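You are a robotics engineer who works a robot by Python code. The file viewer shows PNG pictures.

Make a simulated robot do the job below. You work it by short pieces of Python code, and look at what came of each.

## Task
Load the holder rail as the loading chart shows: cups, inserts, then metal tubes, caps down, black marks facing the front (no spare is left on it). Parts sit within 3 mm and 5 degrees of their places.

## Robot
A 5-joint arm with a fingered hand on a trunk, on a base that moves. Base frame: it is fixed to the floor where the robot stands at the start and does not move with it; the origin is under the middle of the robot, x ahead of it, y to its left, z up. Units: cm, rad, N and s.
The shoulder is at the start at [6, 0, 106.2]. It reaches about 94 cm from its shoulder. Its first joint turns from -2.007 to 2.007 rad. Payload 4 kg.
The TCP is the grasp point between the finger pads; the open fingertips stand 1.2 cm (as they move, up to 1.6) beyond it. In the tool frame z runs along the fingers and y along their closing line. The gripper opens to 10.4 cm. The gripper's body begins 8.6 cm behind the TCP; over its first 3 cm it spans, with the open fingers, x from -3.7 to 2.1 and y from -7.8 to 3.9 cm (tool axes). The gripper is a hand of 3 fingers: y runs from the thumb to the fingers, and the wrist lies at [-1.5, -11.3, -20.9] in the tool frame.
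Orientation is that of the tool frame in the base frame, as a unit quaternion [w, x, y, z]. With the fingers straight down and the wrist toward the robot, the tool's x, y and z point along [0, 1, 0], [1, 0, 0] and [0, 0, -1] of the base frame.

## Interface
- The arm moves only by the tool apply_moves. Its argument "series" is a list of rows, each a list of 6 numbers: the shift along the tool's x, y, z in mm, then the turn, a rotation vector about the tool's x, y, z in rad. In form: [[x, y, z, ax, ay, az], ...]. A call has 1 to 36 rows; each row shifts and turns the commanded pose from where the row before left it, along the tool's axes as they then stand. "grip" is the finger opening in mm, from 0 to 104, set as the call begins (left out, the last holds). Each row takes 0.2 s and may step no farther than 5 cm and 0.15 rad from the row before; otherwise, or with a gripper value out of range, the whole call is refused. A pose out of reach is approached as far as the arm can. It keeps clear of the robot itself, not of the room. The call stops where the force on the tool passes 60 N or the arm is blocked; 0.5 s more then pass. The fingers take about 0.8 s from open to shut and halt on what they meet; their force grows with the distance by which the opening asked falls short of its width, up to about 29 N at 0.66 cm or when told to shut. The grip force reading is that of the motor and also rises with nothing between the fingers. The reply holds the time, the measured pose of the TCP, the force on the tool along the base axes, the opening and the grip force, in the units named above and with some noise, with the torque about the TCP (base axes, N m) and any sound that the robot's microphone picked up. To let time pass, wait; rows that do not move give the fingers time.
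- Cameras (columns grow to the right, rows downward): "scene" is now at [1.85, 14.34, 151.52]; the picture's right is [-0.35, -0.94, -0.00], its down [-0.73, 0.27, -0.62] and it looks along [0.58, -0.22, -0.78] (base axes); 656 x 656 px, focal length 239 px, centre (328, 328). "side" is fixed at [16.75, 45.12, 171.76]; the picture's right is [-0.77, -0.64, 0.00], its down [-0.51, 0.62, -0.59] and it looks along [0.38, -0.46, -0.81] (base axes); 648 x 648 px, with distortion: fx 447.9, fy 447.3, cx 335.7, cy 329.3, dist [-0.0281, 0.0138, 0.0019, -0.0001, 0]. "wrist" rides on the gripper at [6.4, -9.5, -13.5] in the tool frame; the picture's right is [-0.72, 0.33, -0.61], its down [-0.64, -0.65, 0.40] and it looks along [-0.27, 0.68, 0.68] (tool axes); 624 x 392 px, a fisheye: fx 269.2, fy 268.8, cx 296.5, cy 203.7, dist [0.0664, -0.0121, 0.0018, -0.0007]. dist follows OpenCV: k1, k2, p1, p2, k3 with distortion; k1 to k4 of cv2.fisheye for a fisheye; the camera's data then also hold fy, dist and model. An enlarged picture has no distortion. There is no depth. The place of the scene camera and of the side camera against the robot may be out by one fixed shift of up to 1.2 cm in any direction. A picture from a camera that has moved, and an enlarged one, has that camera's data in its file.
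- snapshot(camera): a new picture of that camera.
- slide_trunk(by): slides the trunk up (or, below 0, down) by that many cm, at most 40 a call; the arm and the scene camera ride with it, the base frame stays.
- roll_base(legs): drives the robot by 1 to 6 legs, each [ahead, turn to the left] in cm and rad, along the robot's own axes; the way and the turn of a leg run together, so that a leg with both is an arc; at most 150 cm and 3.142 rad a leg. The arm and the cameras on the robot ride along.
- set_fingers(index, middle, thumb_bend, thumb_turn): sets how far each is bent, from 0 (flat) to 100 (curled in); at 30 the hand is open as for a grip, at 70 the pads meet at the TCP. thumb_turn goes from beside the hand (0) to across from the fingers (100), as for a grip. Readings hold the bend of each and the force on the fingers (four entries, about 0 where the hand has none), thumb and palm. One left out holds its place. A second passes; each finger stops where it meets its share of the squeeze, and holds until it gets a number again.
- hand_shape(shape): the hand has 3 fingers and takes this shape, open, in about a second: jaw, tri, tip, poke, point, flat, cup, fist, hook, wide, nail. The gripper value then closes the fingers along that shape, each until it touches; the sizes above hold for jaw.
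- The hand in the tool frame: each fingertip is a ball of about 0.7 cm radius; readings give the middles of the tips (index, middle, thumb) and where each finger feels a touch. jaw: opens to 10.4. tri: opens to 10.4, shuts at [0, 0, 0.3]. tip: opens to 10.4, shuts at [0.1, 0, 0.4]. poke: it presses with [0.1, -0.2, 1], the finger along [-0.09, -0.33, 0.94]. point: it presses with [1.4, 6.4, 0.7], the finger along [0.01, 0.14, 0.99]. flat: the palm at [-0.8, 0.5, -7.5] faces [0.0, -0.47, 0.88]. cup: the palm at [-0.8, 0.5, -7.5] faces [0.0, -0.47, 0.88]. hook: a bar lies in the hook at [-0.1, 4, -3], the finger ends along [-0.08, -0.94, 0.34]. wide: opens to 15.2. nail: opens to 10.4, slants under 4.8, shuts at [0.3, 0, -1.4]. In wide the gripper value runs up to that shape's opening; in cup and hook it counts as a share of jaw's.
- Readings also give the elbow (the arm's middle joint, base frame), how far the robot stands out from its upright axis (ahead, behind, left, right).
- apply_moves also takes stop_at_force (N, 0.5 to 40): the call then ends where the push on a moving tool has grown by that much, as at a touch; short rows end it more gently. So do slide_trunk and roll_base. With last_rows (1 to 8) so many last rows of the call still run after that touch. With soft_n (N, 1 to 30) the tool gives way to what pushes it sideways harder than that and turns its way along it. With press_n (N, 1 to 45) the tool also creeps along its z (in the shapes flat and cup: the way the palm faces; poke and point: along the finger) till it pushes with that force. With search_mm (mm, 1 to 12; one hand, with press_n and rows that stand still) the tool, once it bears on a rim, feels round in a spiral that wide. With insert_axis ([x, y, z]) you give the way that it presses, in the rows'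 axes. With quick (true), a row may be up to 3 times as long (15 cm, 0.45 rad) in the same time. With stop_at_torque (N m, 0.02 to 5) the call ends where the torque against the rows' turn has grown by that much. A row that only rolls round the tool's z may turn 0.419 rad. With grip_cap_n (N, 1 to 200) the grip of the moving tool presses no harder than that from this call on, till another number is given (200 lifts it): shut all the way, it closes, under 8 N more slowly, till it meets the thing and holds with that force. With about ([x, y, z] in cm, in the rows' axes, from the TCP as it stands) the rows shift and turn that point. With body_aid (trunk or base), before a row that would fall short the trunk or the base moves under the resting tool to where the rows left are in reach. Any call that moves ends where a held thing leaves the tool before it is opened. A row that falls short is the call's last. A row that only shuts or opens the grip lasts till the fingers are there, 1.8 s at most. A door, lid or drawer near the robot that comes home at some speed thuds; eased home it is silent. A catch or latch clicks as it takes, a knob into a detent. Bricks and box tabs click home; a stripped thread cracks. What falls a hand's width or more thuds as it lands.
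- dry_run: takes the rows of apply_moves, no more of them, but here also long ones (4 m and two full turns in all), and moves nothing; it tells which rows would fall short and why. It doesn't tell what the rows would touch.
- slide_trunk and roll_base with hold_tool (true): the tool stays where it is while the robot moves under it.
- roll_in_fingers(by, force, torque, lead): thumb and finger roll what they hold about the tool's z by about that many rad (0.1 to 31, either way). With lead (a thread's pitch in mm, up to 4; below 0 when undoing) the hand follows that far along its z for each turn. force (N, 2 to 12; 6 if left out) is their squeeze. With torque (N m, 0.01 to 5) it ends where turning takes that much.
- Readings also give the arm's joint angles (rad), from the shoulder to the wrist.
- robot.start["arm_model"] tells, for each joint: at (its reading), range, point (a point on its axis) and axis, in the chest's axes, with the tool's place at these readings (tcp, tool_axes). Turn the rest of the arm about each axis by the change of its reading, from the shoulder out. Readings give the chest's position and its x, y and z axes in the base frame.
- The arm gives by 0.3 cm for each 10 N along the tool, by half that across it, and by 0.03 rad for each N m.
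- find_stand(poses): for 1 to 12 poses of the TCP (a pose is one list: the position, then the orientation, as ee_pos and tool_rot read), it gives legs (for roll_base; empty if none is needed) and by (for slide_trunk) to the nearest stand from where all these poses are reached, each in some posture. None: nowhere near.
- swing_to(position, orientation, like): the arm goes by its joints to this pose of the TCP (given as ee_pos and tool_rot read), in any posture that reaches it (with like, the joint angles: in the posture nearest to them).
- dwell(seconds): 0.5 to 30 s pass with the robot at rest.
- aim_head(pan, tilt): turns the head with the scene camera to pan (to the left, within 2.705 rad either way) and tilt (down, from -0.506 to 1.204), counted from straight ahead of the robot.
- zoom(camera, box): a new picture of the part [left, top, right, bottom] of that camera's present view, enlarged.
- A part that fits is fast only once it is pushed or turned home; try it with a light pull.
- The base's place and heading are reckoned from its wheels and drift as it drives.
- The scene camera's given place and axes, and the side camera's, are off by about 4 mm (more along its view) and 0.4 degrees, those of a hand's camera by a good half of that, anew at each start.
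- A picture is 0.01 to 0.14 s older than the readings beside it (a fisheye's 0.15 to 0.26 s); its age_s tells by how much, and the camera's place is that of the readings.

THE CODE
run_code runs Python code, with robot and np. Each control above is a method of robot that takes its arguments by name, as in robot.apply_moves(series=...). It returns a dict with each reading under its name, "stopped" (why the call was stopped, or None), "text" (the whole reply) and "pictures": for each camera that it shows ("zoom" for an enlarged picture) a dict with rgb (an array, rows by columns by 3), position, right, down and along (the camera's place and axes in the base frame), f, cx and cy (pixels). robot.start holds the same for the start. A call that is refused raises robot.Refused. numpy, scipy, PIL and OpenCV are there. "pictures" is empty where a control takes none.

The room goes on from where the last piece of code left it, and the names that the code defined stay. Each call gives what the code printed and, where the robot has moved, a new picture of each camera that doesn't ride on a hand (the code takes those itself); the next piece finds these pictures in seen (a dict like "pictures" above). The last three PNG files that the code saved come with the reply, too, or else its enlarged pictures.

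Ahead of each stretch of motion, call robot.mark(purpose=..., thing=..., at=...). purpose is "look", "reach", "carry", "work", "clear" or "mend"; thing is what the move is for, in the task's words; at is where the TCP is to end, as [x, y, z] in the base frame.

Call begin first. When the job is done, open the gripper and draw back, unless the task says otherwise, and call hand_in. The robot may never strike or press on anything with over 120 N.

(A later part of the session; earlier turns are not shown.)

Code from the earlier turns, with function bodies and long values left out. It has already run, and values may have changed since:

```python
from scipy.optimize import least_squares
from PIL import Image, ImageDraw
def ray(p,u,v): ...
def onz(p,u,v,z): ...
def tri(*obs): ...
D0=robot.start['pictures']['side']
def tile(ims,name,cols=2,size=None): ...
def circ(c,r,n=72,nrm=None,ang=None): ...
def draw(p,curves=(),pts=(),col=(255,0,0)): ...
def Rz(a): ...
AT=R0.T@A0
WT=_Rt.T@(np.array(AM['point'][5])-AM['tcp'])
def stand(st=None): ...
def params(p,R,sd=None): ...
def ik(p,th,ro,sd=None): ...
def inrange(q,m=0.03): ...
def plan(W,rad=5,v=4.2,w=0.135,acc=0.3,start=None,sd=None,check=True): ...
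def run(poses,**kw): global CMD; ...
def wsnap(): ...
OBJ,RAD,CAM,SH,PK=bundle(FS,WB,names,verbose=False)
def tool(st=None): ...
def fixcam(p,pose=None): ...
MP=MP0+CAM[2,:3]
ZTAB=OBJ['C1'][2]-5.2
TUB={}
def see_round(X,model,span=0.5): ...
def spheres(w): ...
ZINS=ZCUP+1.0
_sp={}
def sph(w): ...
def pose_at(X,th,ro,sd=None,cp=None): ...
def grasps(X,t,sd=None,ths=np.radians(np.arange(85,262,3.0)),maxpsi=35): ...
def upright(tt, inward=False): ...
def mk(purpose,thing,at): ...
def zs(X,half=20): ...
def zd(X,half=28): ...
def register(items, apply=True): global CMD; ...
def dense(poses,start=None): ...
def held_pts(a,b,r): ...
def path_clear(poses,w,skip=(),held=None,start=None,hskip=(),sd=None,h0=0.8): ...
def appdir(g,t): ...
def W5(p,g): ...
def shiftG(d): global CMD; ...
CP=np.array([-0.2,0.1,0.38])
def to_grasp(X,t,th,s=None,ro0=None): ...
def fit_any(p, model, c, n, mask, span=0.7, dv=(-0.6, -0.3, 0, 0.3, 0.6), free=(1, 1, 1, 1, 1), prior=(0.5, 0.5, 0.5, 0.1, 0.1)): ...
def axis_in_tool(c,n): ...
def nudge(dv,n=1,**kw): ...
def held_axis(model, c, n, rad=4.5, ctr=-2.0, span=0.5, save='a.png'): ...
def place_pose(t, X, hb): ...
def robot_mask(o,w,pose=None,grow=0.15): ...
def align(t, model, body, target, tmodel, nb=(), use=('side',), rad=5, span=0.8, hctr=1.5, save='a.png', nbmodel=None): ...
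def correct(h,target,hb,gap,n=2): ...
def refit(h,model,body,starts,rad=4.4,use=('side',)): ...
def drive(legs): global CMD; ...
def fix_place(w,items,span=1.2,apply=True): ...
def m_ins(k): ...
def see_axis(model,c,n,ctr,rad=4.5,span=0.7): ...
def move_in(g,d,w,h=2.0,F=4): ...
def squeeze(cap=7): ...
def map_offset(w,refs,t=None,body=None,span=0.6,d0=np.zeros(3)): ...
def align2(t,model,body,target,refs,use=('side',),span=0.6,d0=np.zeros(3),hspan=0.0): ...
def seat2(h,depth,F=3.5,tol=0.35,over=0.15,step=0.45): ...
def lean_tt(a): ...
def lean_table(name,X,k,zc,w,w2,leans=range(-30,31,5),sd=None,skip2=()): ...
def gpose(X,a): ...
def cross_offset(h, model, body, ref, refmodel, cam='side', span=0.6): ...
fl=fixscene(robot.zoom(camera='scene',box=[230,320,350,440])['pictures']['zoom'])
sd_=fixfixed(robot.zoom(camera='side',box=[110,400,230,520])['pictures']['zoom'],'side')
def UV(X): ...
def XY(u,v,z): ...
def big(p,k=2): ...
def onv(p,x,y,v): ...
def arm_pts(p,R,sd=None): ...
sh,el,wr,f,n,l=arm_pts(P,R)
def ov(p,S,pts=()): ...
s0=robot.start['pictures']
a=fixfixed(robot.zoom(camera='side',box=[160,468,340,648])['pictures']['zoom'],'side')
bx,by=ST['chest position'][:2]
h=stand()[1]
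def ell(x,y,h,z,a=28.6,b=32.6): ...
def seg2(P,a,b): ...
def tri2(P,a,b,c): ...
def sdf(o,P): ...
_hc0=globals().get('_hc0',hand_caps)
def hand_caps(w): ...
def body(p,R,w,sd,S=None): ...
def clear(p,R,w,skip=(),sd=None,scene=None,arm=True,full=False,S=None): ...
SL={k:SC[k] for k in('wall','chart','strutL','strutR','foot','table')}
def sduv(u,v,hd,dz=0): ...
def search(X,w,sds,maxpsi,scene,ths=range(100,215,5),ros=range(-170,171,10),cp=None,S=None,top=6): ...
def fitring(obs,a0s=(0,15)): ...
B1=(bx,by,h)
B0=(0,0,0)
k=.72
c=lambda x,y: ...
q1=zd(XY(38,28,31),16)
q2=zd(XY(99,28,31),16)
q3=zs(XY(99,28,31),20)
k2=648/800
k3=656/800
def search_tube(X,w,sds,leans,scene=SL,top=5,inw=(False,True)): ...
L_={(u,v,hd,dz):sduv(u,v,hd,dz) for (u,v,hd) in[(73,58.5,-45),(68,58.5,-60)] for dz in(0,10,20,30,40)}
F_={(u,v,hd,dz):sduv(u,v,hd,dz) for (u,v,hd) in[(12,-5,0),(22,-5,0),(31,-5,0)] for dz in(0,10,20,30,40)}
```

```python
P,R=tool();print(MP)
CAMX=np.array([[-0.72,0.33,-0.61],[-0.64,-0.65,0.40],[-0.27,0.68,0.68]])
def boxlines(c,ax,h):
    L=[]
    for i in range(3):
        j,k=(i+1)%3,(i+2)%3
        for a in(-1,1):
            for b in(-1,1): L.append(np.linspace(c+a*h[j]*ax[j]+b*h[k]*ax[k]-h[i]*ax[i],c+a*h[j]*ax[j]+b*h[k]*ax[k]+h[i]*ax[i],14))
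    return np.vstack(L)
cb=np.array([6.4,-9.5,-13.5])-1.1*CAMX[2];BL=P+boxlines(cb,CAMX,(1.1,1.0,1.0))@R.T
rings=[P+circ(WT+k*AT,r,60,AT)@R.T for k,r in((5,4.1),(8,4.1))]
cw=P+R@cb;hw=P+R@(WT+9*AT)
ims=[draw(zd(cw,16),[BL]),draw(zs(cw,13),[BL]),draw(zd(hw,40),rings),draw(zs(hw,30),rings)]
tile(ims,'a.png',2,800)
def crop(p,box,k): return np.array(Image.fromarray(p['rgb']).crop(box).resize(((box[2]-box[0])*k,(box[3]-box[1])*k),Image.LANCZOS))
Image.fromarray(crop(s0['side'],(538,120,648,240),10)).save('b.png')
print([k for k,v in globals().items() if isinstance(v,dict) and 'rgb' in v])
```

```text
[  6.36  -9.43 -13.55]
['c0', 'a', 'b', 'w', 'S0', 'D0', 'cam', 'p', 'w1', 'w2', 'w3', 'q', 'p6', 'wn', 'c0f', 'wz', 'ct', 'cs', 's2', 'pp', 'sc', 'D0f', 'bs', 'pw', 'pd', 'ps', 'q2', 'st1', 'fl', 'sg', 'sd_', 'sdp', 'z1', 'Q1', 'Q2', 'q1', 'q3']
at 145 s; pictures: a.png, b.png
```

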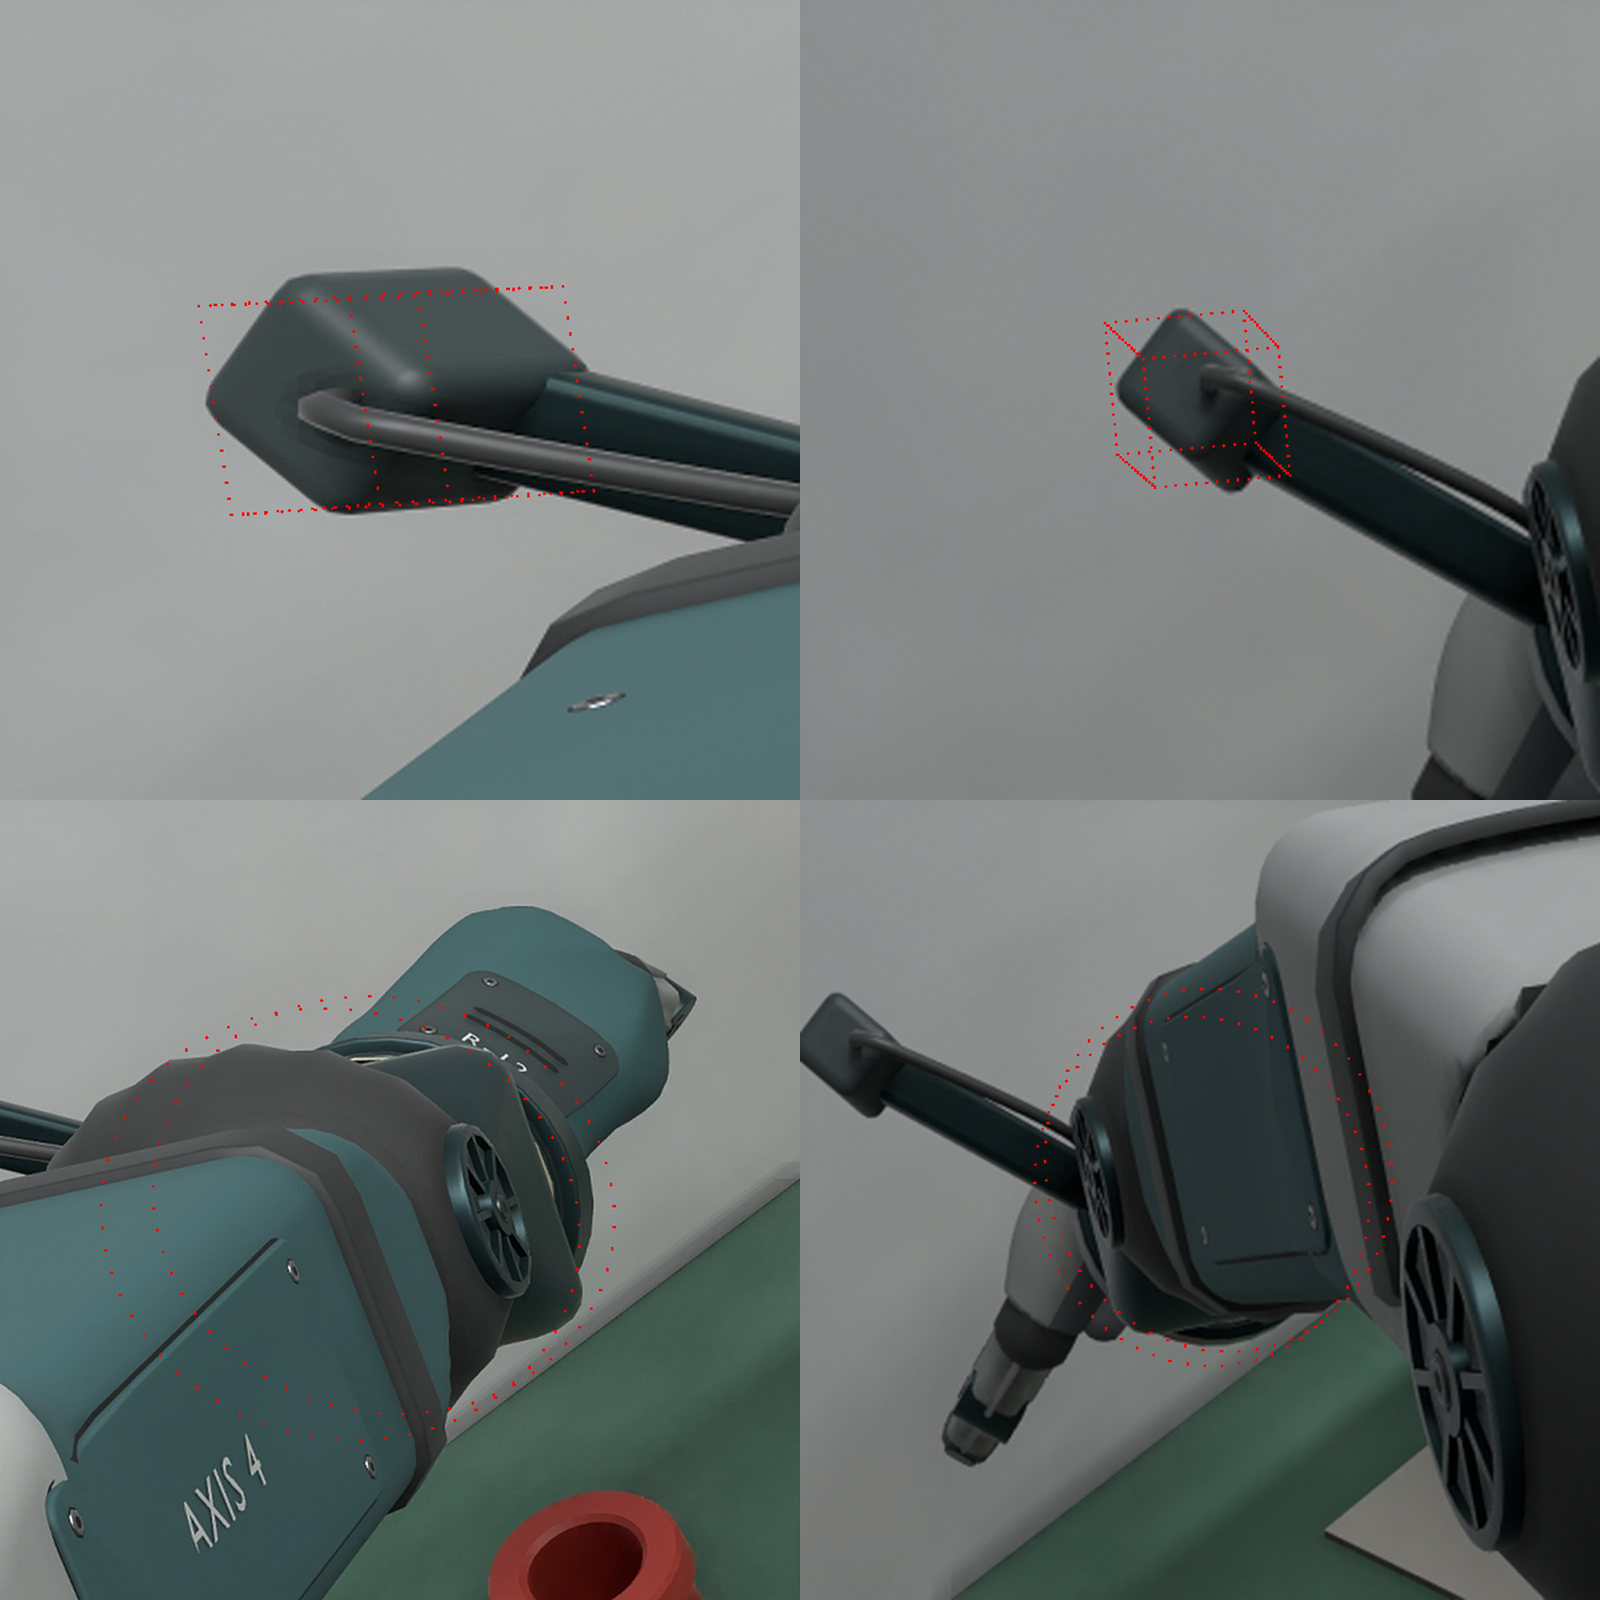

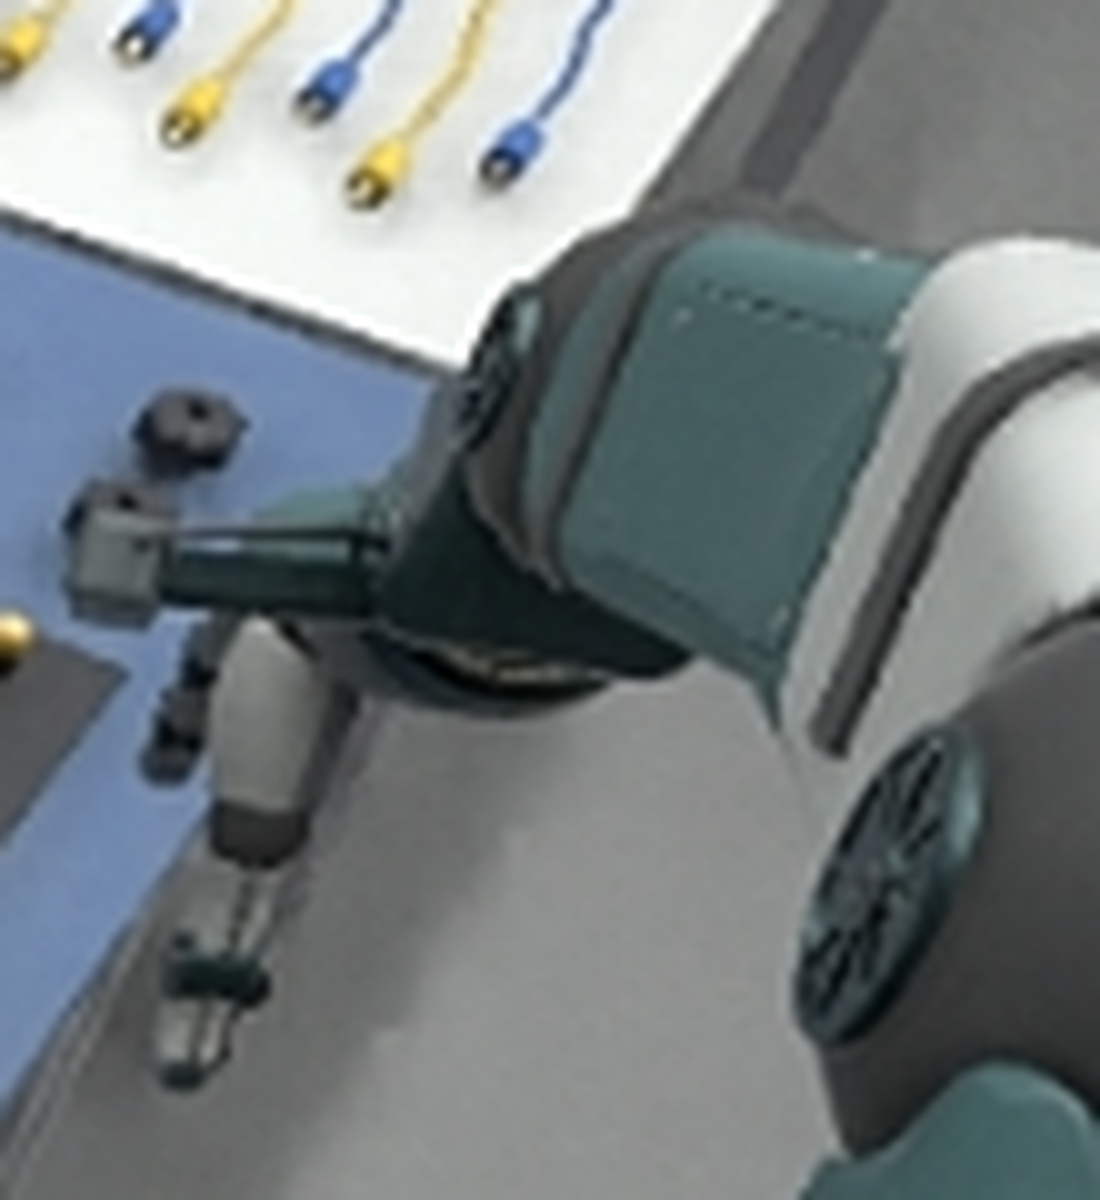

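```python
EX=np.array([1.,0,0]);EP=np.cross(AT,EX)   # across the roll axis
def sq(c,e1,e2,h,rc): return [[*(c+a*(h-rc)*e1+b*(h-rc)*e2),rc] for a in(-1,0,1) for b in(-1,0,1) if (a,b)!=(0,0)]
_sph0=spheres
def spheres(w):
    S=[]
    for a,b,r in _hc0(w):
        if r in(4.1,4.4) or (r==1.7 and a[0]>6) or (r==1.0 and b[0]>6): continue
        n=max(1,int(np.ceil(np.linalg.norm(b-a)/(0.6*r)))+1);S+=[[*x,r] for x in np.linspace(a,b,n)]
    S+=[[*WT,4.0]]
    for k in(3.5,5.0,6.3): S+=sq(WT+k*AT,EX,EP,3.35,1.3)
    S+=[[*(WT+8.3*AT+2.3*(np.cos(t)*EX+np.sin(t)*EP)),1.1] for t in np.linspace(0,2*np.pi,14,endpoint=False)]
    e1=EX-CAMX[2]*(EX@CAMX[2]);e1/=np.linalg.norm(e1);e2=np.cross(CAMX[2],e1)
    for k in(-0.5,0.5): S+=sq(cb+k*CAMX[2],e1,e2,1.0,0.5)
    S+=[[*x,0.8] for x in np.linspace([1.5,-7.8,-15.3],cb,8)[:-1]]
    return np.array(S)
_sp.clear()
def body(p,R,w,sd,S=None):
    S=sph(w) if S is None else S;sh,h=sd;th,ro,_=params(p,R,sd);q=ik(p,th,ro,sd)
    if q is None: return None
    sh,el,wr,f,n,l=arm_pts(p,R,sd);A=[]
    for k in np.arange(4,31,1.5): A+=sq(wr-k*f,n,l,np.interp(k,[4,18,30],[3.7,3.9,4.8]),1.6)
    A=np.array(A+[[*x,6.2] for x in np.linspace(el,sh,8)])
    return np.vstack([p+S[:,:3]@R.T,A[:,:3]]),np.r_[S[:,3],A[:,3]],q
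P,R=tool();B=body(P,R,5.5,stand());S=np.c_[B[0],B[1]][:-8]
tile([ov(zd(wr-2*f,75),S),ov(zs(wr-10*f,60),S)],'a.png',2,900)
from scipy.optimize import minimize
def opt_pinch(X,w,stand3,maxpsi,x0s,cp=None,S=None,scene=SL):
    best=None
    for x0 in x0s:
        def f(x,out=False):
            sd=sduv(*stand3,float(np.clip(x[2],-25,41)));th,ro=np.radians(x[:2]);p,R=pose_at(X,th,ro,sd,cp);psi=np.degrees(np.arcsin(R[2,1]))
            q=ik(p,th,ro,sd)
            if not inrange(q): return 20+0.1*np.linalg.norm(p+R@WT-sd[0])
            c=clear(p,R,w,(),sd,scene,full=True,S=S)
            if out: return np.round(x,1),round(psi),c[:3]
            return -c[0][0]+0.3*max(0,abs(psi)-maxpsi)
        s=minimize(f,x0,method='Nelder-Mead',options=dict(initial_simplex=np.vstack([x0,np.array(x0)+np.diag([6,12,6.])]),maxfev=150))
        if best is None or s.fun<best[0]: best=(s.fun,f(s.x,True))
    print(stand3,best[1]);return best
for nm in('YA','YB'):
    print(nm)
    for st3 in[(74.2,57.3,-30),(74.2,57.3,-60),(70,57.3,-60),(66,57.3,-60),(74.2,64,-30)]:
        opt_pinch(OBJ[nm]-[0,0,0.4],5.0,st3,15,[(145,-10,15),(135,-25,10),(150,0,10)])
```

```text
YA
(74.2, 57.3, -30) (array([144.1,  -7.9,  20.7]), -1, [(-0.25, 'wall', (1.1, 4.7, -3.7)), (-0.25, 'chart', 'arm0'), (3.13, 'table', (0.6, 3.2, 0.4))])
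(74.2, 57.3, -60) (array([148.1,  -5. ,  10.9]), -5, [(-0.23, 'wall', (1.1, 4.7, -3.7)), (-0.23, 'chart', (-1.5, -11.3, -20.9)), (2.95, 'table', (0.6, 3.2, 0.4))])
(70, 57.3, -60) (array([152.4,  -1.3,  10.9]), -9, [(-0.22, 'wall', (1.1, 4.7, -3.7)), (-0.22, 'chart', (-1.5, -11.3, -20.9)), (2.75, 'table', (0.6, 3.2, 0.4))])
(66, 57.3, -60) (array([155.3,   2. ,  12.7]), -12, [(-0.21, 'wall', (1.1, 4.7, -3.7)), (-0.2, 'chart', (-1.5, -11.3, -20.9)), (2.59, 'table', (-1.1, 3.2, 0.4))])
(74.2, 64, -30) (array([144.3, -10.8,  19.2]), -2, [(-0.49, 'wall', (1.4, 3.1, -7.9)), (-0.49, 'chart', 'arm0'), (3.08, 'table', (0.6, 3.2, 0.4))])
YB
(74.2, 57.3, -30) (array([142.3, -22.1,  13.8]), -1, [(-1.03, 'chart', 'arm24'), (-1.02, 'wall', (1.4, 3.1, -7.9)), (3.0, 'table', (0.6, 3.2, 0.4))])
(74.2, 57.3, -60) (array([146.6, -18.6,  15.5]), -5, [(-0.9, 'wall', (1.4, 3.1, -7.9)), (-0.9, 'chart', 'arm16'), (2.86, 'table', (0.6, 3.2, 0.4))])
(70, 57.3, -60) (array([143.4, -25.4,  10.5]), -3, [(-1.39, 'chart', 'arm8'), (-1.38, 'wall', (1.4, 3.1, -7.9)), (2.89, 'table', (0.6, 3.2, 0.4))])
(66, 57.3, -60) (array([133.8, -13.2,  14.8]), 8, [(-1.34, 'chart', 'arm9'), (-0.19, 'wall', (1.1, 4.7, -3.7)), (2.76, 'table', (0.0, -3.2, 0.3))])
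(74.2, 64, -30) (array([120.3,  46.8,  13.3]), 10, [(-1.54, 'chart', 'arm74'), (-1.0, 'strutR', (-1.9, 2.0, -8.8)), (-0.77, 'strutL', 'arm24')])
at 145 s; pictures: a.png
```

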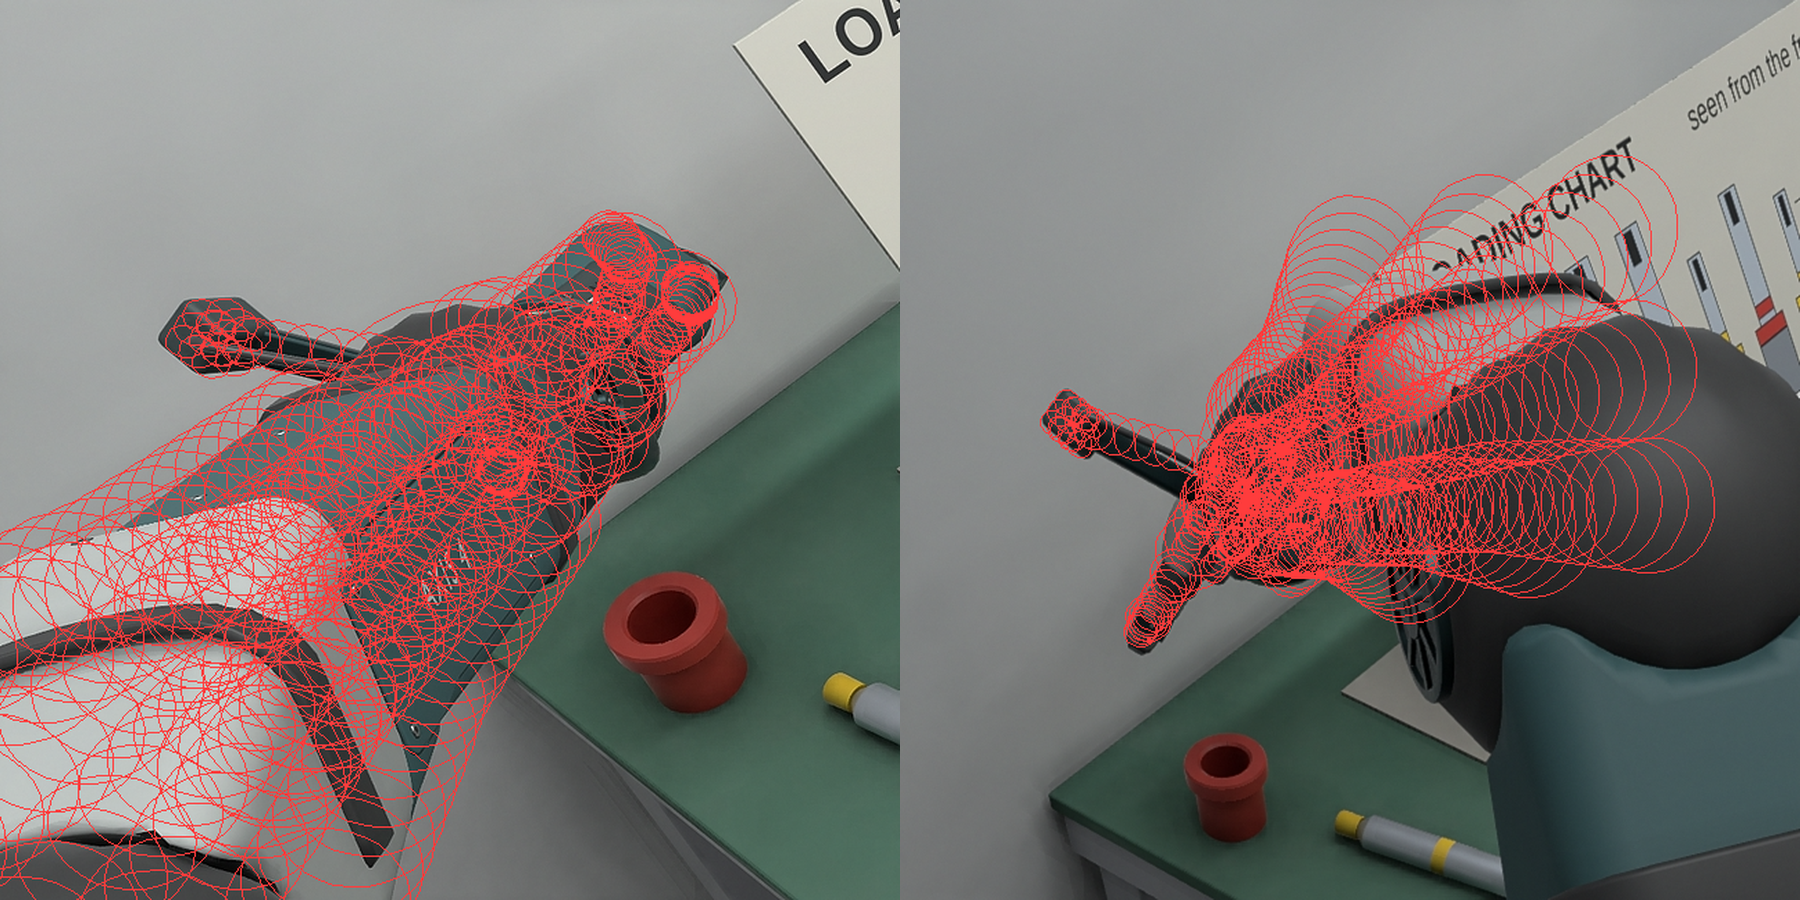

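```python
def tube_pose(tip,th,ro,tt,Lg,sd):
    # tip of the cap at `tip`; the tube runs from the grasp point along tt for Lg
    return pose_at(tip,th,ro,sd,CP+Lg*tt)
def opt_tube(tip,lean,Lg,stand3,maxtilt,dz=None,w=1.9,scene=SL,x0=None,say=True):
    tt=lean_tt(lean);th0,ro0=np.degrees(upright(tt))
    def f(x,out=False):
        sd=sduv(*stand3,float(np.clip(x[2],-25,41)) if dz is None else dz);th,ro=np.radians(x[:2]);p,R=tube_pose(tip,th,ro,tt,Lg,sd);tilt=np.degrees(np.arccos(-(R@tt)[2]))
        q=ik(p,th,ro,sd)
        if not inrange(q): return (None if out else 20+0.1*np.linalg.norm(p+R@WT-sd[0]))
        c=clear(p,R,w,(),sd,scene,full=True)
        if out: return np.round(x,1),round(tilt,1),[k[:2]+(k[2],) for k in c[:2]]
        return -c[0][0]+0.5*max(0,tilt-maxtilt)+0.01*tilt
    x0=np.array([th0,ro0,12.]) if x0 is None else x0
    s=minimize(f,x0,method='Nelder-Mead',options=dict(initial_simplex=np.vstack([x0,x0+np.diag([-3,3,5.])]),maxfev=120))
    r=f(s.x,True)
    if say: print('lean',lean,'v',round(UV(tip)[1],1),stand3,r)
    return r
for st3 in[(73,58.5,-60),(68,58.5,-60)]:
  for lean in(0,5,10,15,20,30,40):
    opt_tube(np.r_[OBJ['YB'][:2],86.0],lean,10.6,st3,6)
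st3=(73,58.5,-60)
for lean in(0,15):
  for u,v in((101,-8.8),(100.3,-2),(100,4),(100,10),(99.5,15)):
    opt_tube(XY(u,v,86.0),lean,10.6,st3,6)
```

```text
lean 0 v -22.0 (73, 58.5, -60) (array([141.6,   2.1,   8.9]), 1.9, [(0.19, 'wall', (7.3, -10.1, -14.8)), (0.19, 'chart', (-3.6, -9.2, -14.7))])
lean 5 v -22.0 (73, 58.5, -60) (array([140.3,  -7.6,  10.4]), 2.5, [(0.52, 'wall', (7.3, -10.1, -14.8)), (0.52, 'chart', (-3.6, -9.2, -14.7))])
code109:7: RuntimeWarning: invalid value encountered in arccos
  sd=sduv(*stand3,float(np.clip(x[2],-25,41)) if dz is None else dz);th,ro=np.radians(x[:2]);p,R=tube_pose(tip,th,ro,tt,Lg,sd);tilt=np.degrees(np.arccos(-(R@tt)[2]))
lean 10 v -22.0 (73, 58.5, -60) (array([142.8, -10. ,   9.7]), 4.0, [(0.77, 'wall', (1.4, 3.1, -7.9)), (0.77, 'chart', (-3.6, -9.2, -14.7))])
lean 15 v -22.0 (73, 58.5, -60) (array([141.9, -14.8,   4.3]), 6.0, [(0.65, 'wall', (1.4, 3.1, -7.9)), (0.65, 'chart', (-3.6, -9.2, -14.7))])
lean 20 v -22.0 (73, 58.5, -60) (array([137.6, -22.3,  -5.9]), 6.0, [(0.24, 'wall', (1.4, 3.1, -7.9)), (0.24, 'chart', (-3.6, -9.2, -14.7))])
lean 30 v -22.0 (73, 58.5, -60) (array([132. , -36. ,   1.8]), 6.0, [(-0.57, 'wall', (1.4, 3.1, -7.9)), (0.14, 'chart', (-3.6, -9.2, -14.7))])
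lean 40 v -22.0 (73, 58.5, -60) (array([125.5, -47.4,  -1.1]), 6.0, [(-0.92, 'wall', (1.4, 3.1, -7.9)), (-0.14, 'chart', (-3.6, -10.0, -15.7))])
lean 0 v -22.0 (68, 58.5, -60) (array([142.6,  -1.9,  14. ]), 1.2, [(0.54, 'wall', (7.3, -10.1, -14.8)), (0.54, 'chart', (-3.6, -9.2, -14.7))])
lean 5 v -22.0 (68, 58.5, -60) (array([142.6,  -6.6,  13.2]), 1.0, [(0.56, 'wall', (1.4, 3.1, -7.9)), (0.56, 'chart', (-3.6, -9.2, -14.7))])
lean 10 v -22.0 (68, 58.5, -60) (array([142.6, -10.6,   8. ]), 3.6, [(0.54, 'wall', (1.4, 3.1, -7.9)), (0.54, 'chart', (-3.6, -9.2, -14.7))])
lean 15 v -22.0 (68, 58.5, -60) (array([140.8, -16.3,   1.5]), 4.9, [(0.35, 'wall', (1.4, 3.1, -7.9)), (0.35, 'chart', (-3.6, -9.2, -14.7))])
lean 20 v -22.0 (68, 58.5, -60) (array([138.8, -22.1,   1.8]), 6.0, [(0.15, 'wall', (1.4, 3.1, -7.9)), (0.15, 'chart', (-3.6, -9.2, -14.7))])
lean 30 v -22.0 (68, 58.5, -60) (array([131.6, -36.2,  -2.7]), 6.0, [(-0.44, 'wall', (1.4, 3.1, -7.9)), (-0.44, 'chart', (-3.6, -9.2, -14.7))])
lean 40 v -22.0 (68, 58.5, -60) (array([126.1, -47.2,   3.1]), 5.9, [(-0.73, 'wall', (1.4, 3.1, -7.9)), (-0.73, 'chart', (-3.6, -10.0, -15.7))])
lean 0 v -8.8 (73, 58.5, -60) (array([141.1,  -1.4,  12.9]), 2.1, [(0.44, 'wall', (7.0, -9.5, -14.2)), (0.44, 'chart', (-3.6, -9.2, -14.7))])
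lean 0 v -2.0 (73, 58.5, -60) (array([145.7,  -0.8,  16.7]), 2.7, [(0.76, 'wall', (1.4, 3.1, -7.9)), (0.76, 'chart', (-3.6, -9.2, -14.7))])
lean 0 v 4.0 (73, 58.5, -60) (array([148.7,   0.8,  15.9]), 5.8, [(0.9, 'wall', (1.4, 3.1, -7.9)), (0.9, 'chart', (-3.6, -7.1, -13.7))])
lean 0 v 10.0 (73, 58.5, -60) (array([137.4,  -2.9,   7.5]), 5.9, [(1.42, 'wall', (1.1, 3.9, -3.3)), (1.42, 'chart', (-1.5, -4.5, -12.0))])
lean 0 v 15.0 (73, 58.5, -60) (array([137.8,   4.3,   2.1]), 5.9, [(3.08, 'wall', (1.1, 3.9, -3.3)), (3.08, 'chart', (-1.9, -0.5, -10.3))])
lean 15 v -8.8 (73, 58.5, -60) (array([140.4, -14.7,  -0.8]), 5.9, [(0.3, 'wall', (1.4, 3.1, -7.9)), (0.3, 'chart', (-3.6, -9.2, -14.7))])
lean 15 v -2.0 (73, 58.5, -60) (array([143.1, -15.3,  -6.7]), 6.0, [(0.5, 'wall', (1.4, 3.1, -7.9)), (0.5, 'chart', (-3.6, -9.2, -14.7))])
lean 15 v 4.0 (73, 58.5, -60) (array([144. , -16.2,   8.4]), 5.9, [(0.44, 'wall', (1.4, 3.1, -7.9)), (0.44, 'chart', (-2.9, -7.8, -13.2))])
lean 15 v 10.0 (73, 58.5, -60) (array([136.5, -17.2,   1.1]), 6.0, [(1.29, 'wall', (1.4, 3.1, -7.9)), (1.29, 'chart', (-1.5, -4.5, -12.0))])
lean 15 v 15.0 (73, 58.5, -60) (array([137.7, -15.9,  -1.7]), 6.0, [(1.87, 'wall', (1.4, 3.1, -7.9)), (3.79, 'chart', (-1.5, -3.2, -11.0))])
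at 145 s; pictures: none, as the robot has not moved
```

```python
w=fixcam(wsnap());u=see_round(OBJ['IR1'],m_ins('R'))
lean_table('IR1',OBJ['IR1']-[0,0,0.5],1,ZINS-0.5,5.8,5.2,leans=range(-15,16,5))
T=TUB['Y1'];print(T)
for off in(1.5,3.0):
    print('off',off);X=T['c']-off*T['t']
    for g in grasps(X,T['t'],maxpsi=25):
        if g['phi']<0: continue
        c=clear(g['p'],g['R'],3.5,('Y1','IR1'));th,ro=upright(g['tt']);p,R=pose_at(np.r_[OBJ['IB1'][:2],ZTAB+5.75+off],th,ro)
        print('th %.0f ro %.0f phi %.0f psi %.0f s %d'%(np.degrees(g['th']),np.degrees(g['ro']),g['phi'],g['psi'],g['s']),c,'| place th %.0f ro %.0f'%(np.degrees(th),np.degrees(ro)),clear(p,R,3.5,('Y1','IR1')))
```

```text
seen [93.73 30.01 88.35] thought [93.54 29.94 88.3 ] 164 215
-15 [140.  24.] pick (2.93, 'table', (-1.1, 3.6, 0.4)) | place (0.3, 'cup2', (-1.1, 3.5, 0.1))
-10 [142.  16.] pick (3.01, 'table', (-1.1, 3.6, 0.4)) | place (0.36, 'cup2', (-1.1, 3.5, 0.1))
-5 [143.   8.] pick (3.09, 'table', (-1.1, 3.6, 0.4)) | place (0.51, 'cup2', (-1.1, 3.5, 0.1))
0 [143.   0.] pick (3.17, 'table', (0.6, 3.6, 0.4)) | place (0.74, 'cup2', (-1.1, 3.3, 0.4))
5 [143.  -8.] pick (3.1, 'table', (0.6, 3.6, 0.4)) | place (1.03, 'cup2', (-1.1, 3.3, 0.4))
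10 [142. -16.] pick (3.03, 'table', (0.6, 3.6, 0.4)) | place (1.37, 'cup2', (-1.1, 3.3, 0.4))
15 [140. -24.] pick (2.96, 'table', (0.6, 3.6, 0.4)) | place (1.73, 'cup2', (-1.1, 3.3, 0.4))
{'c': array([82.72, 25.71, 84.87]), 't': array([0.97, 0.23, 0.  ]), 'end': array([77.13, 24.38, 84.87])}
off 1.5
th 109 ro 41 phi 42 psi 22 s 1 (-0.62, 'table', (0.0, -2.5, 0.3)) | place th 122 ro -62 (1.56, 'IB1', (0.6, 2.5, 0.4))
th 112 ro 42 phi 41 psi 19 s 1 (-0.49, 'table', (0.0, -2.5, 0.3)) | place th 121 ro -63 (1.55, 'IB1', (0.6, 2.5, 0.4))
th 115 ro 42 phi 40 psi 16 s 1 (-0.37, 'table', (0.0, -2.5, 0.3)) | place th 121 ro -64 (1.51, 'cup1', (1.1, 4.3, -3.5))
th 118 ro 43 phi 38 psi 13 s 1 (-0.24, 'table', (0.0, -2.5, 0.3)) | place th 120 ro -65 (1.47, 'cup1', (1.1, 4.3, -3.5))
th 121 ro 44 phi 37 psi 11 s 1 (-0.12, 'table', (0.0, -2.5, 0.3)) | place th 119 ro -66 (1.42, 'cup1', (1.1, 4.3, -3.5))
th 124 ro 44 phi 36 psi 8 s 1 (-0.01, 'table', (0.0, -2.5, 0.3)) | place th 118 ro -67 (1.38, 'cup1', (1.1, 4.3, -3.5))
th 127 ro 44 phi 34 psi 5 s 1 (-0.04, 'table', (-1.1, 2.5, 0.4)) | place th 117 ro -68 (1.34, 'cup1', (1.1, 4.3, -3.5))
th 130 ro 45 phi 33 psi 3 s 1 (-0.13, 'table', (-1.1, 2.5, 0.4)) | place th 115 ro -69 (1.3, 'cup1', (1.1, 4.3, -3.5))
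th 133 ro 45 phi 31 psi 0 s 1 (-0.21, 'table', (-1.1, 2.5, 0.4)) | place th 114 ro -70 (1.27, 'cup1', (1.1, 4.3, -3.5))
th 136 ro 45 phi 29 psi -2 s 1 (-0.29, 'table', (-1.1, 2.5, 0.4)) | place th 113 ro -71 (1.24, 'cup1', (1.1, 4.3, -3.5))
th 139 ro 44 phi 27 psi -5 s 1 (-0.36, 'table', (-1.1, 2.5, 0.4)) | place th 112 ro -73 (1.22, 'cup1', (1.1, 4.3, -3.5))
th 142 ro 44 phi 26 psi -7 s 1 (-0.44, 'table', (-1.1, 2.5, 0.4)) | place th 110 ro -74 (1.2, 'cup1', (1.1, 4.3, -3.5))
th 145 ro 44 phi 24 psi -9 s 1 (-0.5, 'table', (-1.1, 2.5, 0.4)) | place th 109 ro -75 (1.19, 'cup1', (1.1, 4.3, -3.5))
th 148 ro 43 phi 22 psi -12 s 1 (-0.57, 'table', (-1.1, 2.5, 0.4)) | place th 107 ro -76 (1.18, 'cup1', (1.1, 4.3, -3.5))
th 151 ro 43 phi 20 psi -14 s 1 (-0.63, 'table', (-1.1, 2.5, 0.4)) | place th 106 ro -78 (1.18, 'cup1', (1.1, 4.3, -3.5))
th 154 ro 42 phi 18 psi -16 s 1 (-0.7, 'table', (-1.1, 2.5, 0.4)) | place th 104 ro -79 (1.19, 'cup1', (1.1, 4.3, -3.5))
th 157 ro 42 phi 16 psi -19 s 1 (-0.76, 'table', (-1.1, 2.5, 0.4)) | place th 103 ro -80 (1.21, 'cup1', (1.1, 4.3, -3.5))
th 160 ro 41 phi 14 psi -21 s 1 (-0.82, 'table', (-1.1, 2.5, 0.4)) | place th 101 ro -82 (1.23, 'cup1', (1.1, 4.3, -3.5))
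th 163 ro 40 phi 12 psi -23 s 1 (-0.87, 'table', (-1.1, 2.5, 0.4)) | place th 99 ro -83 (1.25, 'cup1', (1.1, 4.3, -3.5))
off 3.0
th 109 ro 39 phi 40 psi 23 s 1 (-0.66, 'table', (0.0, -2.5, 0.3)) | place th 121 ro -63 (2.76, 'cup1', (1.1, 4.3, -3.5))
th 112 ro 40 phi 39 psi 20 s 1 (-0.53, 'table', (0.0, -2.5, 0.3)) | place th 120 ro -64 (2.71, 'cup1', (1.1, 4.3, -3.5))
th 115 ro 41 phi 38 psi 17 s 1 (-0.41, 'table', (0.0, -2.5, 0.3)) | place th 120 ro -65 (2.65, 'cup1', (1.1, 4.3, -3.5))
th 118 ro 41 phi 37 psi 14 s 1 (-0.28, 'table', (0.0, -2.5, 0.3)) | place th 119 ro -66 (2.6, 'cup1', (1.1, 4.3, -3.5))
th 121 ro 42 phi 36 psi 11 s 1 (-0.16, 'table', (0.0, -2.5, 0.3)) | place th 118 ro -67 (2.53, 'cup1', (1.1, 4.3, -3.5))
th 124 ro 42 phi 34 psi 9 s 1 (-0.05, 'table', (0.0, -2.5, 0.3)) | place th 117 ro -68 (2.47, 'cup1', (1.1, 4.3, -3.5))
th 127 ro 43 phi 33 psi 6 s 1 (0.0, 'table', (-1.1, 2.5, 0.4)) | place th 116 ro -69 (2.4, 'cup1', (1.1, 4.3, -3.5))
th 130 ro 43 phi 31 psi 4 s 1 (-0.08, 'table', (-1.1, 2.5, 0.4)) | place th 115 ro -70 (2.33, 'cup1', (1.1, 4.3, -3.5))
th 133 ro 43 phi 30 psi 1 s 1 (-0.17, 'table', (-1.1, 2.5, 0.4)) | place th 113 ro -71 (2.26, 'cup1', (1.1, 4.3, -3.5))
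th 136 ro 43 phi 28 psi -2 s 1 (-0.25, 'table', (-1.1, 2.5, 0.4)) | place th 112 ro -72 (2.19, 'cup1', (1.1, 4.3, -3.5))
th 139 ro 43 phi 27 psi -4 s 1 (-0.33, 'table', (-1.1, 2.5, 0.4)) | place th 111 ro -73 (2.12, 'cup1', (1.1, 4.3, -3.5))
th 142 ro 43 phi 25 psi -6 s 1 (-0.4, 'table', (-1.1, 2.5, 0.4)) | place th 110 ro -74 (2.05, 'cup1', (1.1, 4.3, -3.5))
th 145 ro 42 phi 23 psi -9 s 1 (-0.48, 'table', (-1.1, 2.5, 0.4)) | place th 108 ro -76 (1.98, 'cup1', (1.1, 4.3, -3.5))
th 148 ro 42 phi 21 psi -11 s 1 (-0.54, 'table', (-1.1, 2.5, 0.4)) | place th 107 ro -77 (1.91, 'cup1', (1.1, 4.3, -3.5))
th 151 ro 42 phi 19 psi -14 s 1 (-0.61, 'table', (-1.1, 2.5, 0.4)) | place th 105 ro -78 (1.84, 'cup1', (1.1, 4.3, -3.5))
th 154 ro 41 phi 17 psi -16 s 1 (-0.68, 'table', (-1.1, 2.5, 0.4)) | place th 104 ro -79 (1.77, 'cup1', (1.1, 4.3, -3.5))
th 157 ro 40 phi 15 psi -18 s 1 (-0.74, 'table', (-1.1, 2.5, 0.4)) | place th 102 ro -81 (1.71, 'cup1', (1.1, 4.3, -3.5))
th 160 ro 40 phi 13 psi -21 s 1 (-0.8, 'table', (-1.1, 2.5, 0.4)) | place th 101 ro -82 (1.65, 'cup1', (1.1, 4.3, -3.5))
th 163 ro 39 phi 12 psi -23 s 1 (-0.86, 'table', (-1.1, 2.5, 0.4)) | place th 99 ro -83 (1.59, 'cup1', (1.1, 4.3, -3.5))
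at 145 s; pictures: a.png
```

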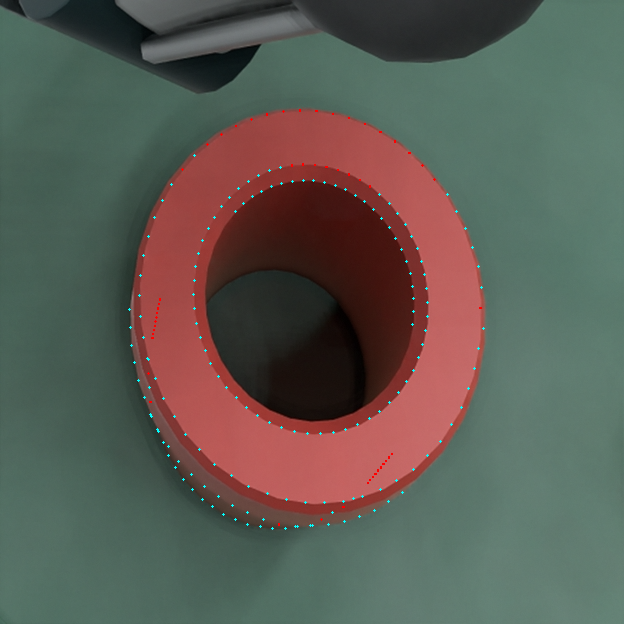

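```python
X=OBJ['IR1'];g=gpose(X-[0,0,0.5],3)
poses=plan([W5(g['p']+[0,0,2.8],g)],v=2.6,acc=0.3)
c=path_clear(poses,5.8)
if c>0.5:
    mk('reach','red insert',g['p']);run(poses,grip=58)
    u=see_round(X,m_ins('R'))
    w=u['w'];tile([w],'b.png',1,1248)
```

```text
11 rows; clearance [('IR1', (1.91, (0.6, 3.6, 0.4), '18/18')), ('wall', (3.21, (0.6, 3.6, 0.4), '1/18')), ('chart', (5.48, (-1.9, 2.0, -8.8), '1/18')), ('table', (5.93, (0.6, 3.6, 0.4), '18/18')), ('Y1', (6.12, (0.0, -3.6, 0.3), '18/18'))]
t 147.9 stop None p [94.78, 31.93, 91.07] F [0.5, 0.3, -0.1] T [0.02, 0.05, 0.01] w 5.77 gf 0.1
seen [93.51 30.07 88.3 ] thought [93.54 29.94 88.3 ] 162 215
at 148 s; pictures: scene, side, a.png, b.png
```

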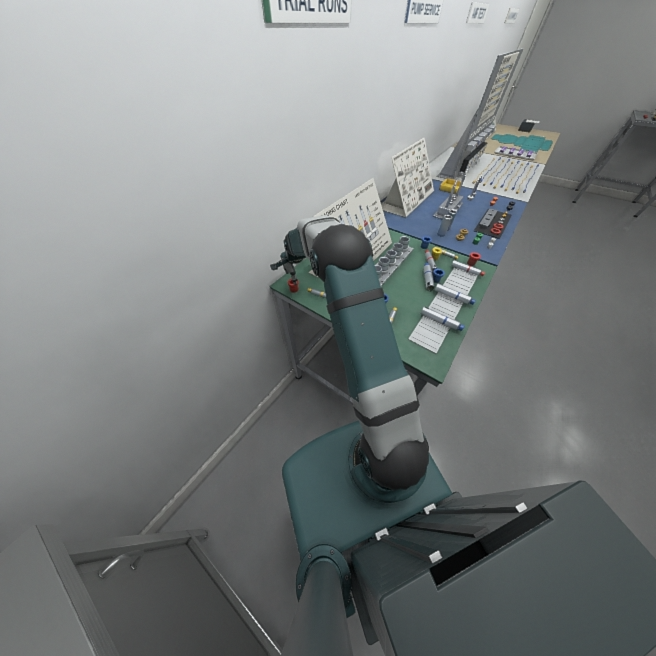

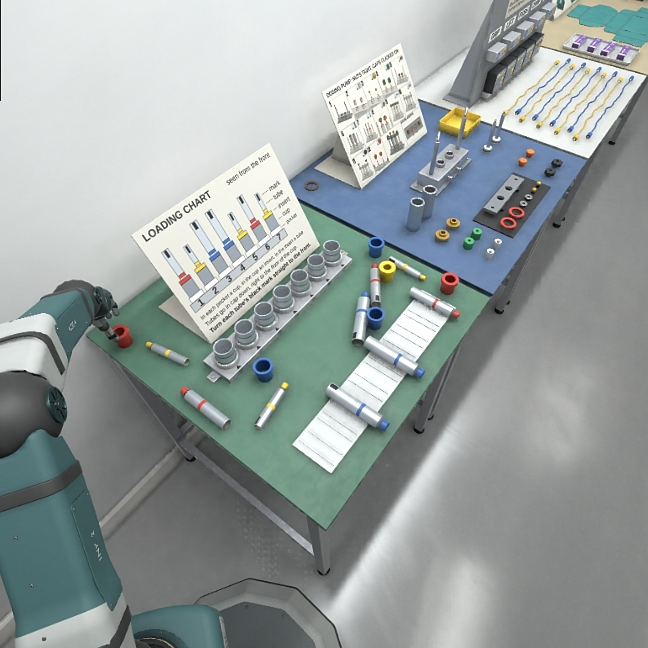

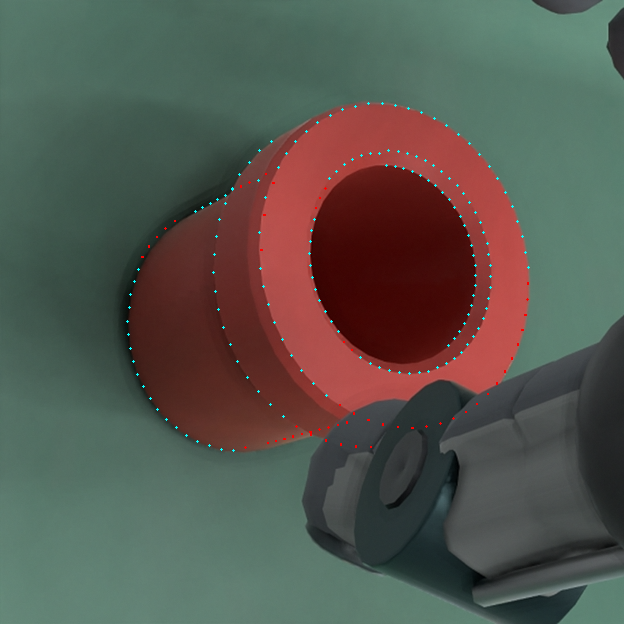

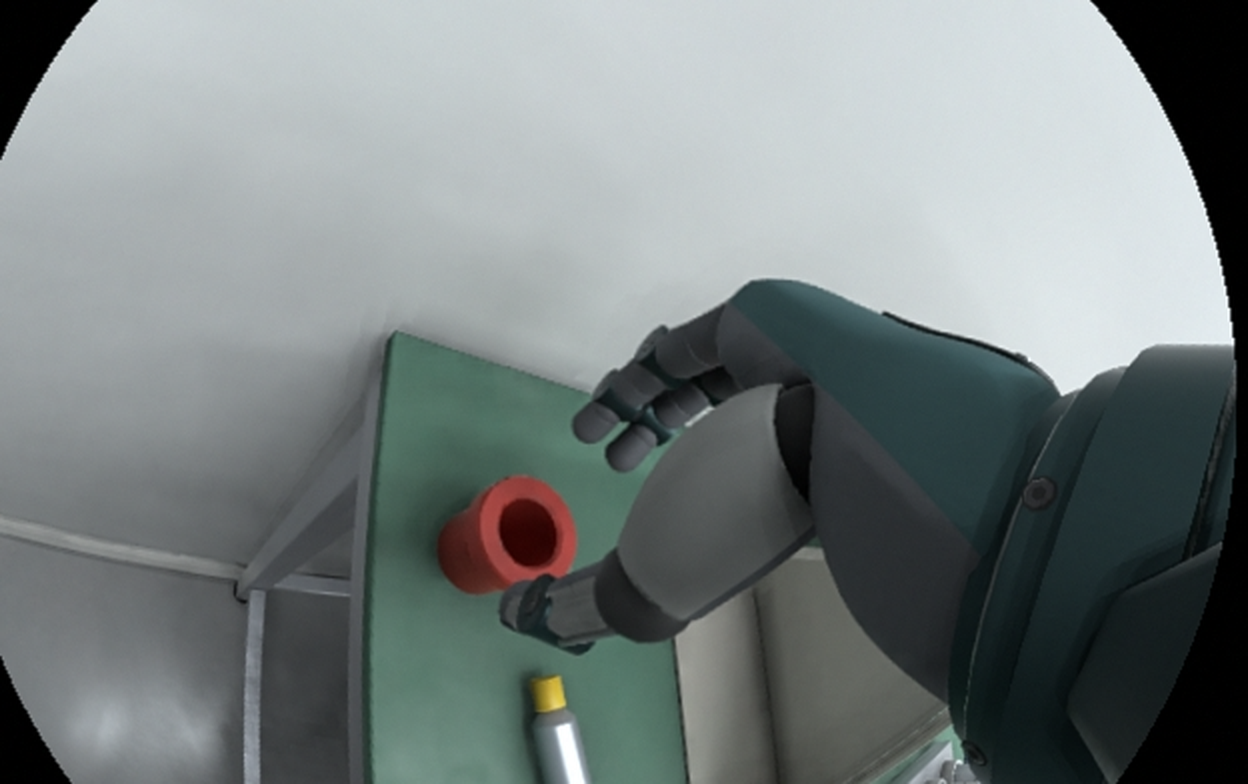

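```python
q=fixcam(robot.zoom(camera='wrist',box=[70,240,160,330])['pictures']['zoom']);QS=q
L=[np.linspace(XY(uu,20,z),XY(uu,60,z),40) for uu,z in((105.1,10),(103.9,10),(103.9,0))]
q2=fixcam(robot.zoom(camera='wrist',box=[160,130,250,220])['pictures']['zoom'])
L2=[np.linspace(XY(104.6,10,ZTAB),XY(104.6,29.6,ZTAB),40),np.linspace(XY(90,29.6,ZTAB),XY(104.6,29.6,ZTAB),40)]
tile([draw(q,L),q,draw(q2,L2),q2],'a.png',2,800);print(UV(q['position']))
```

```text
[ 90.24  36.44 104.21]
at 148 s; pictures: a.png
```

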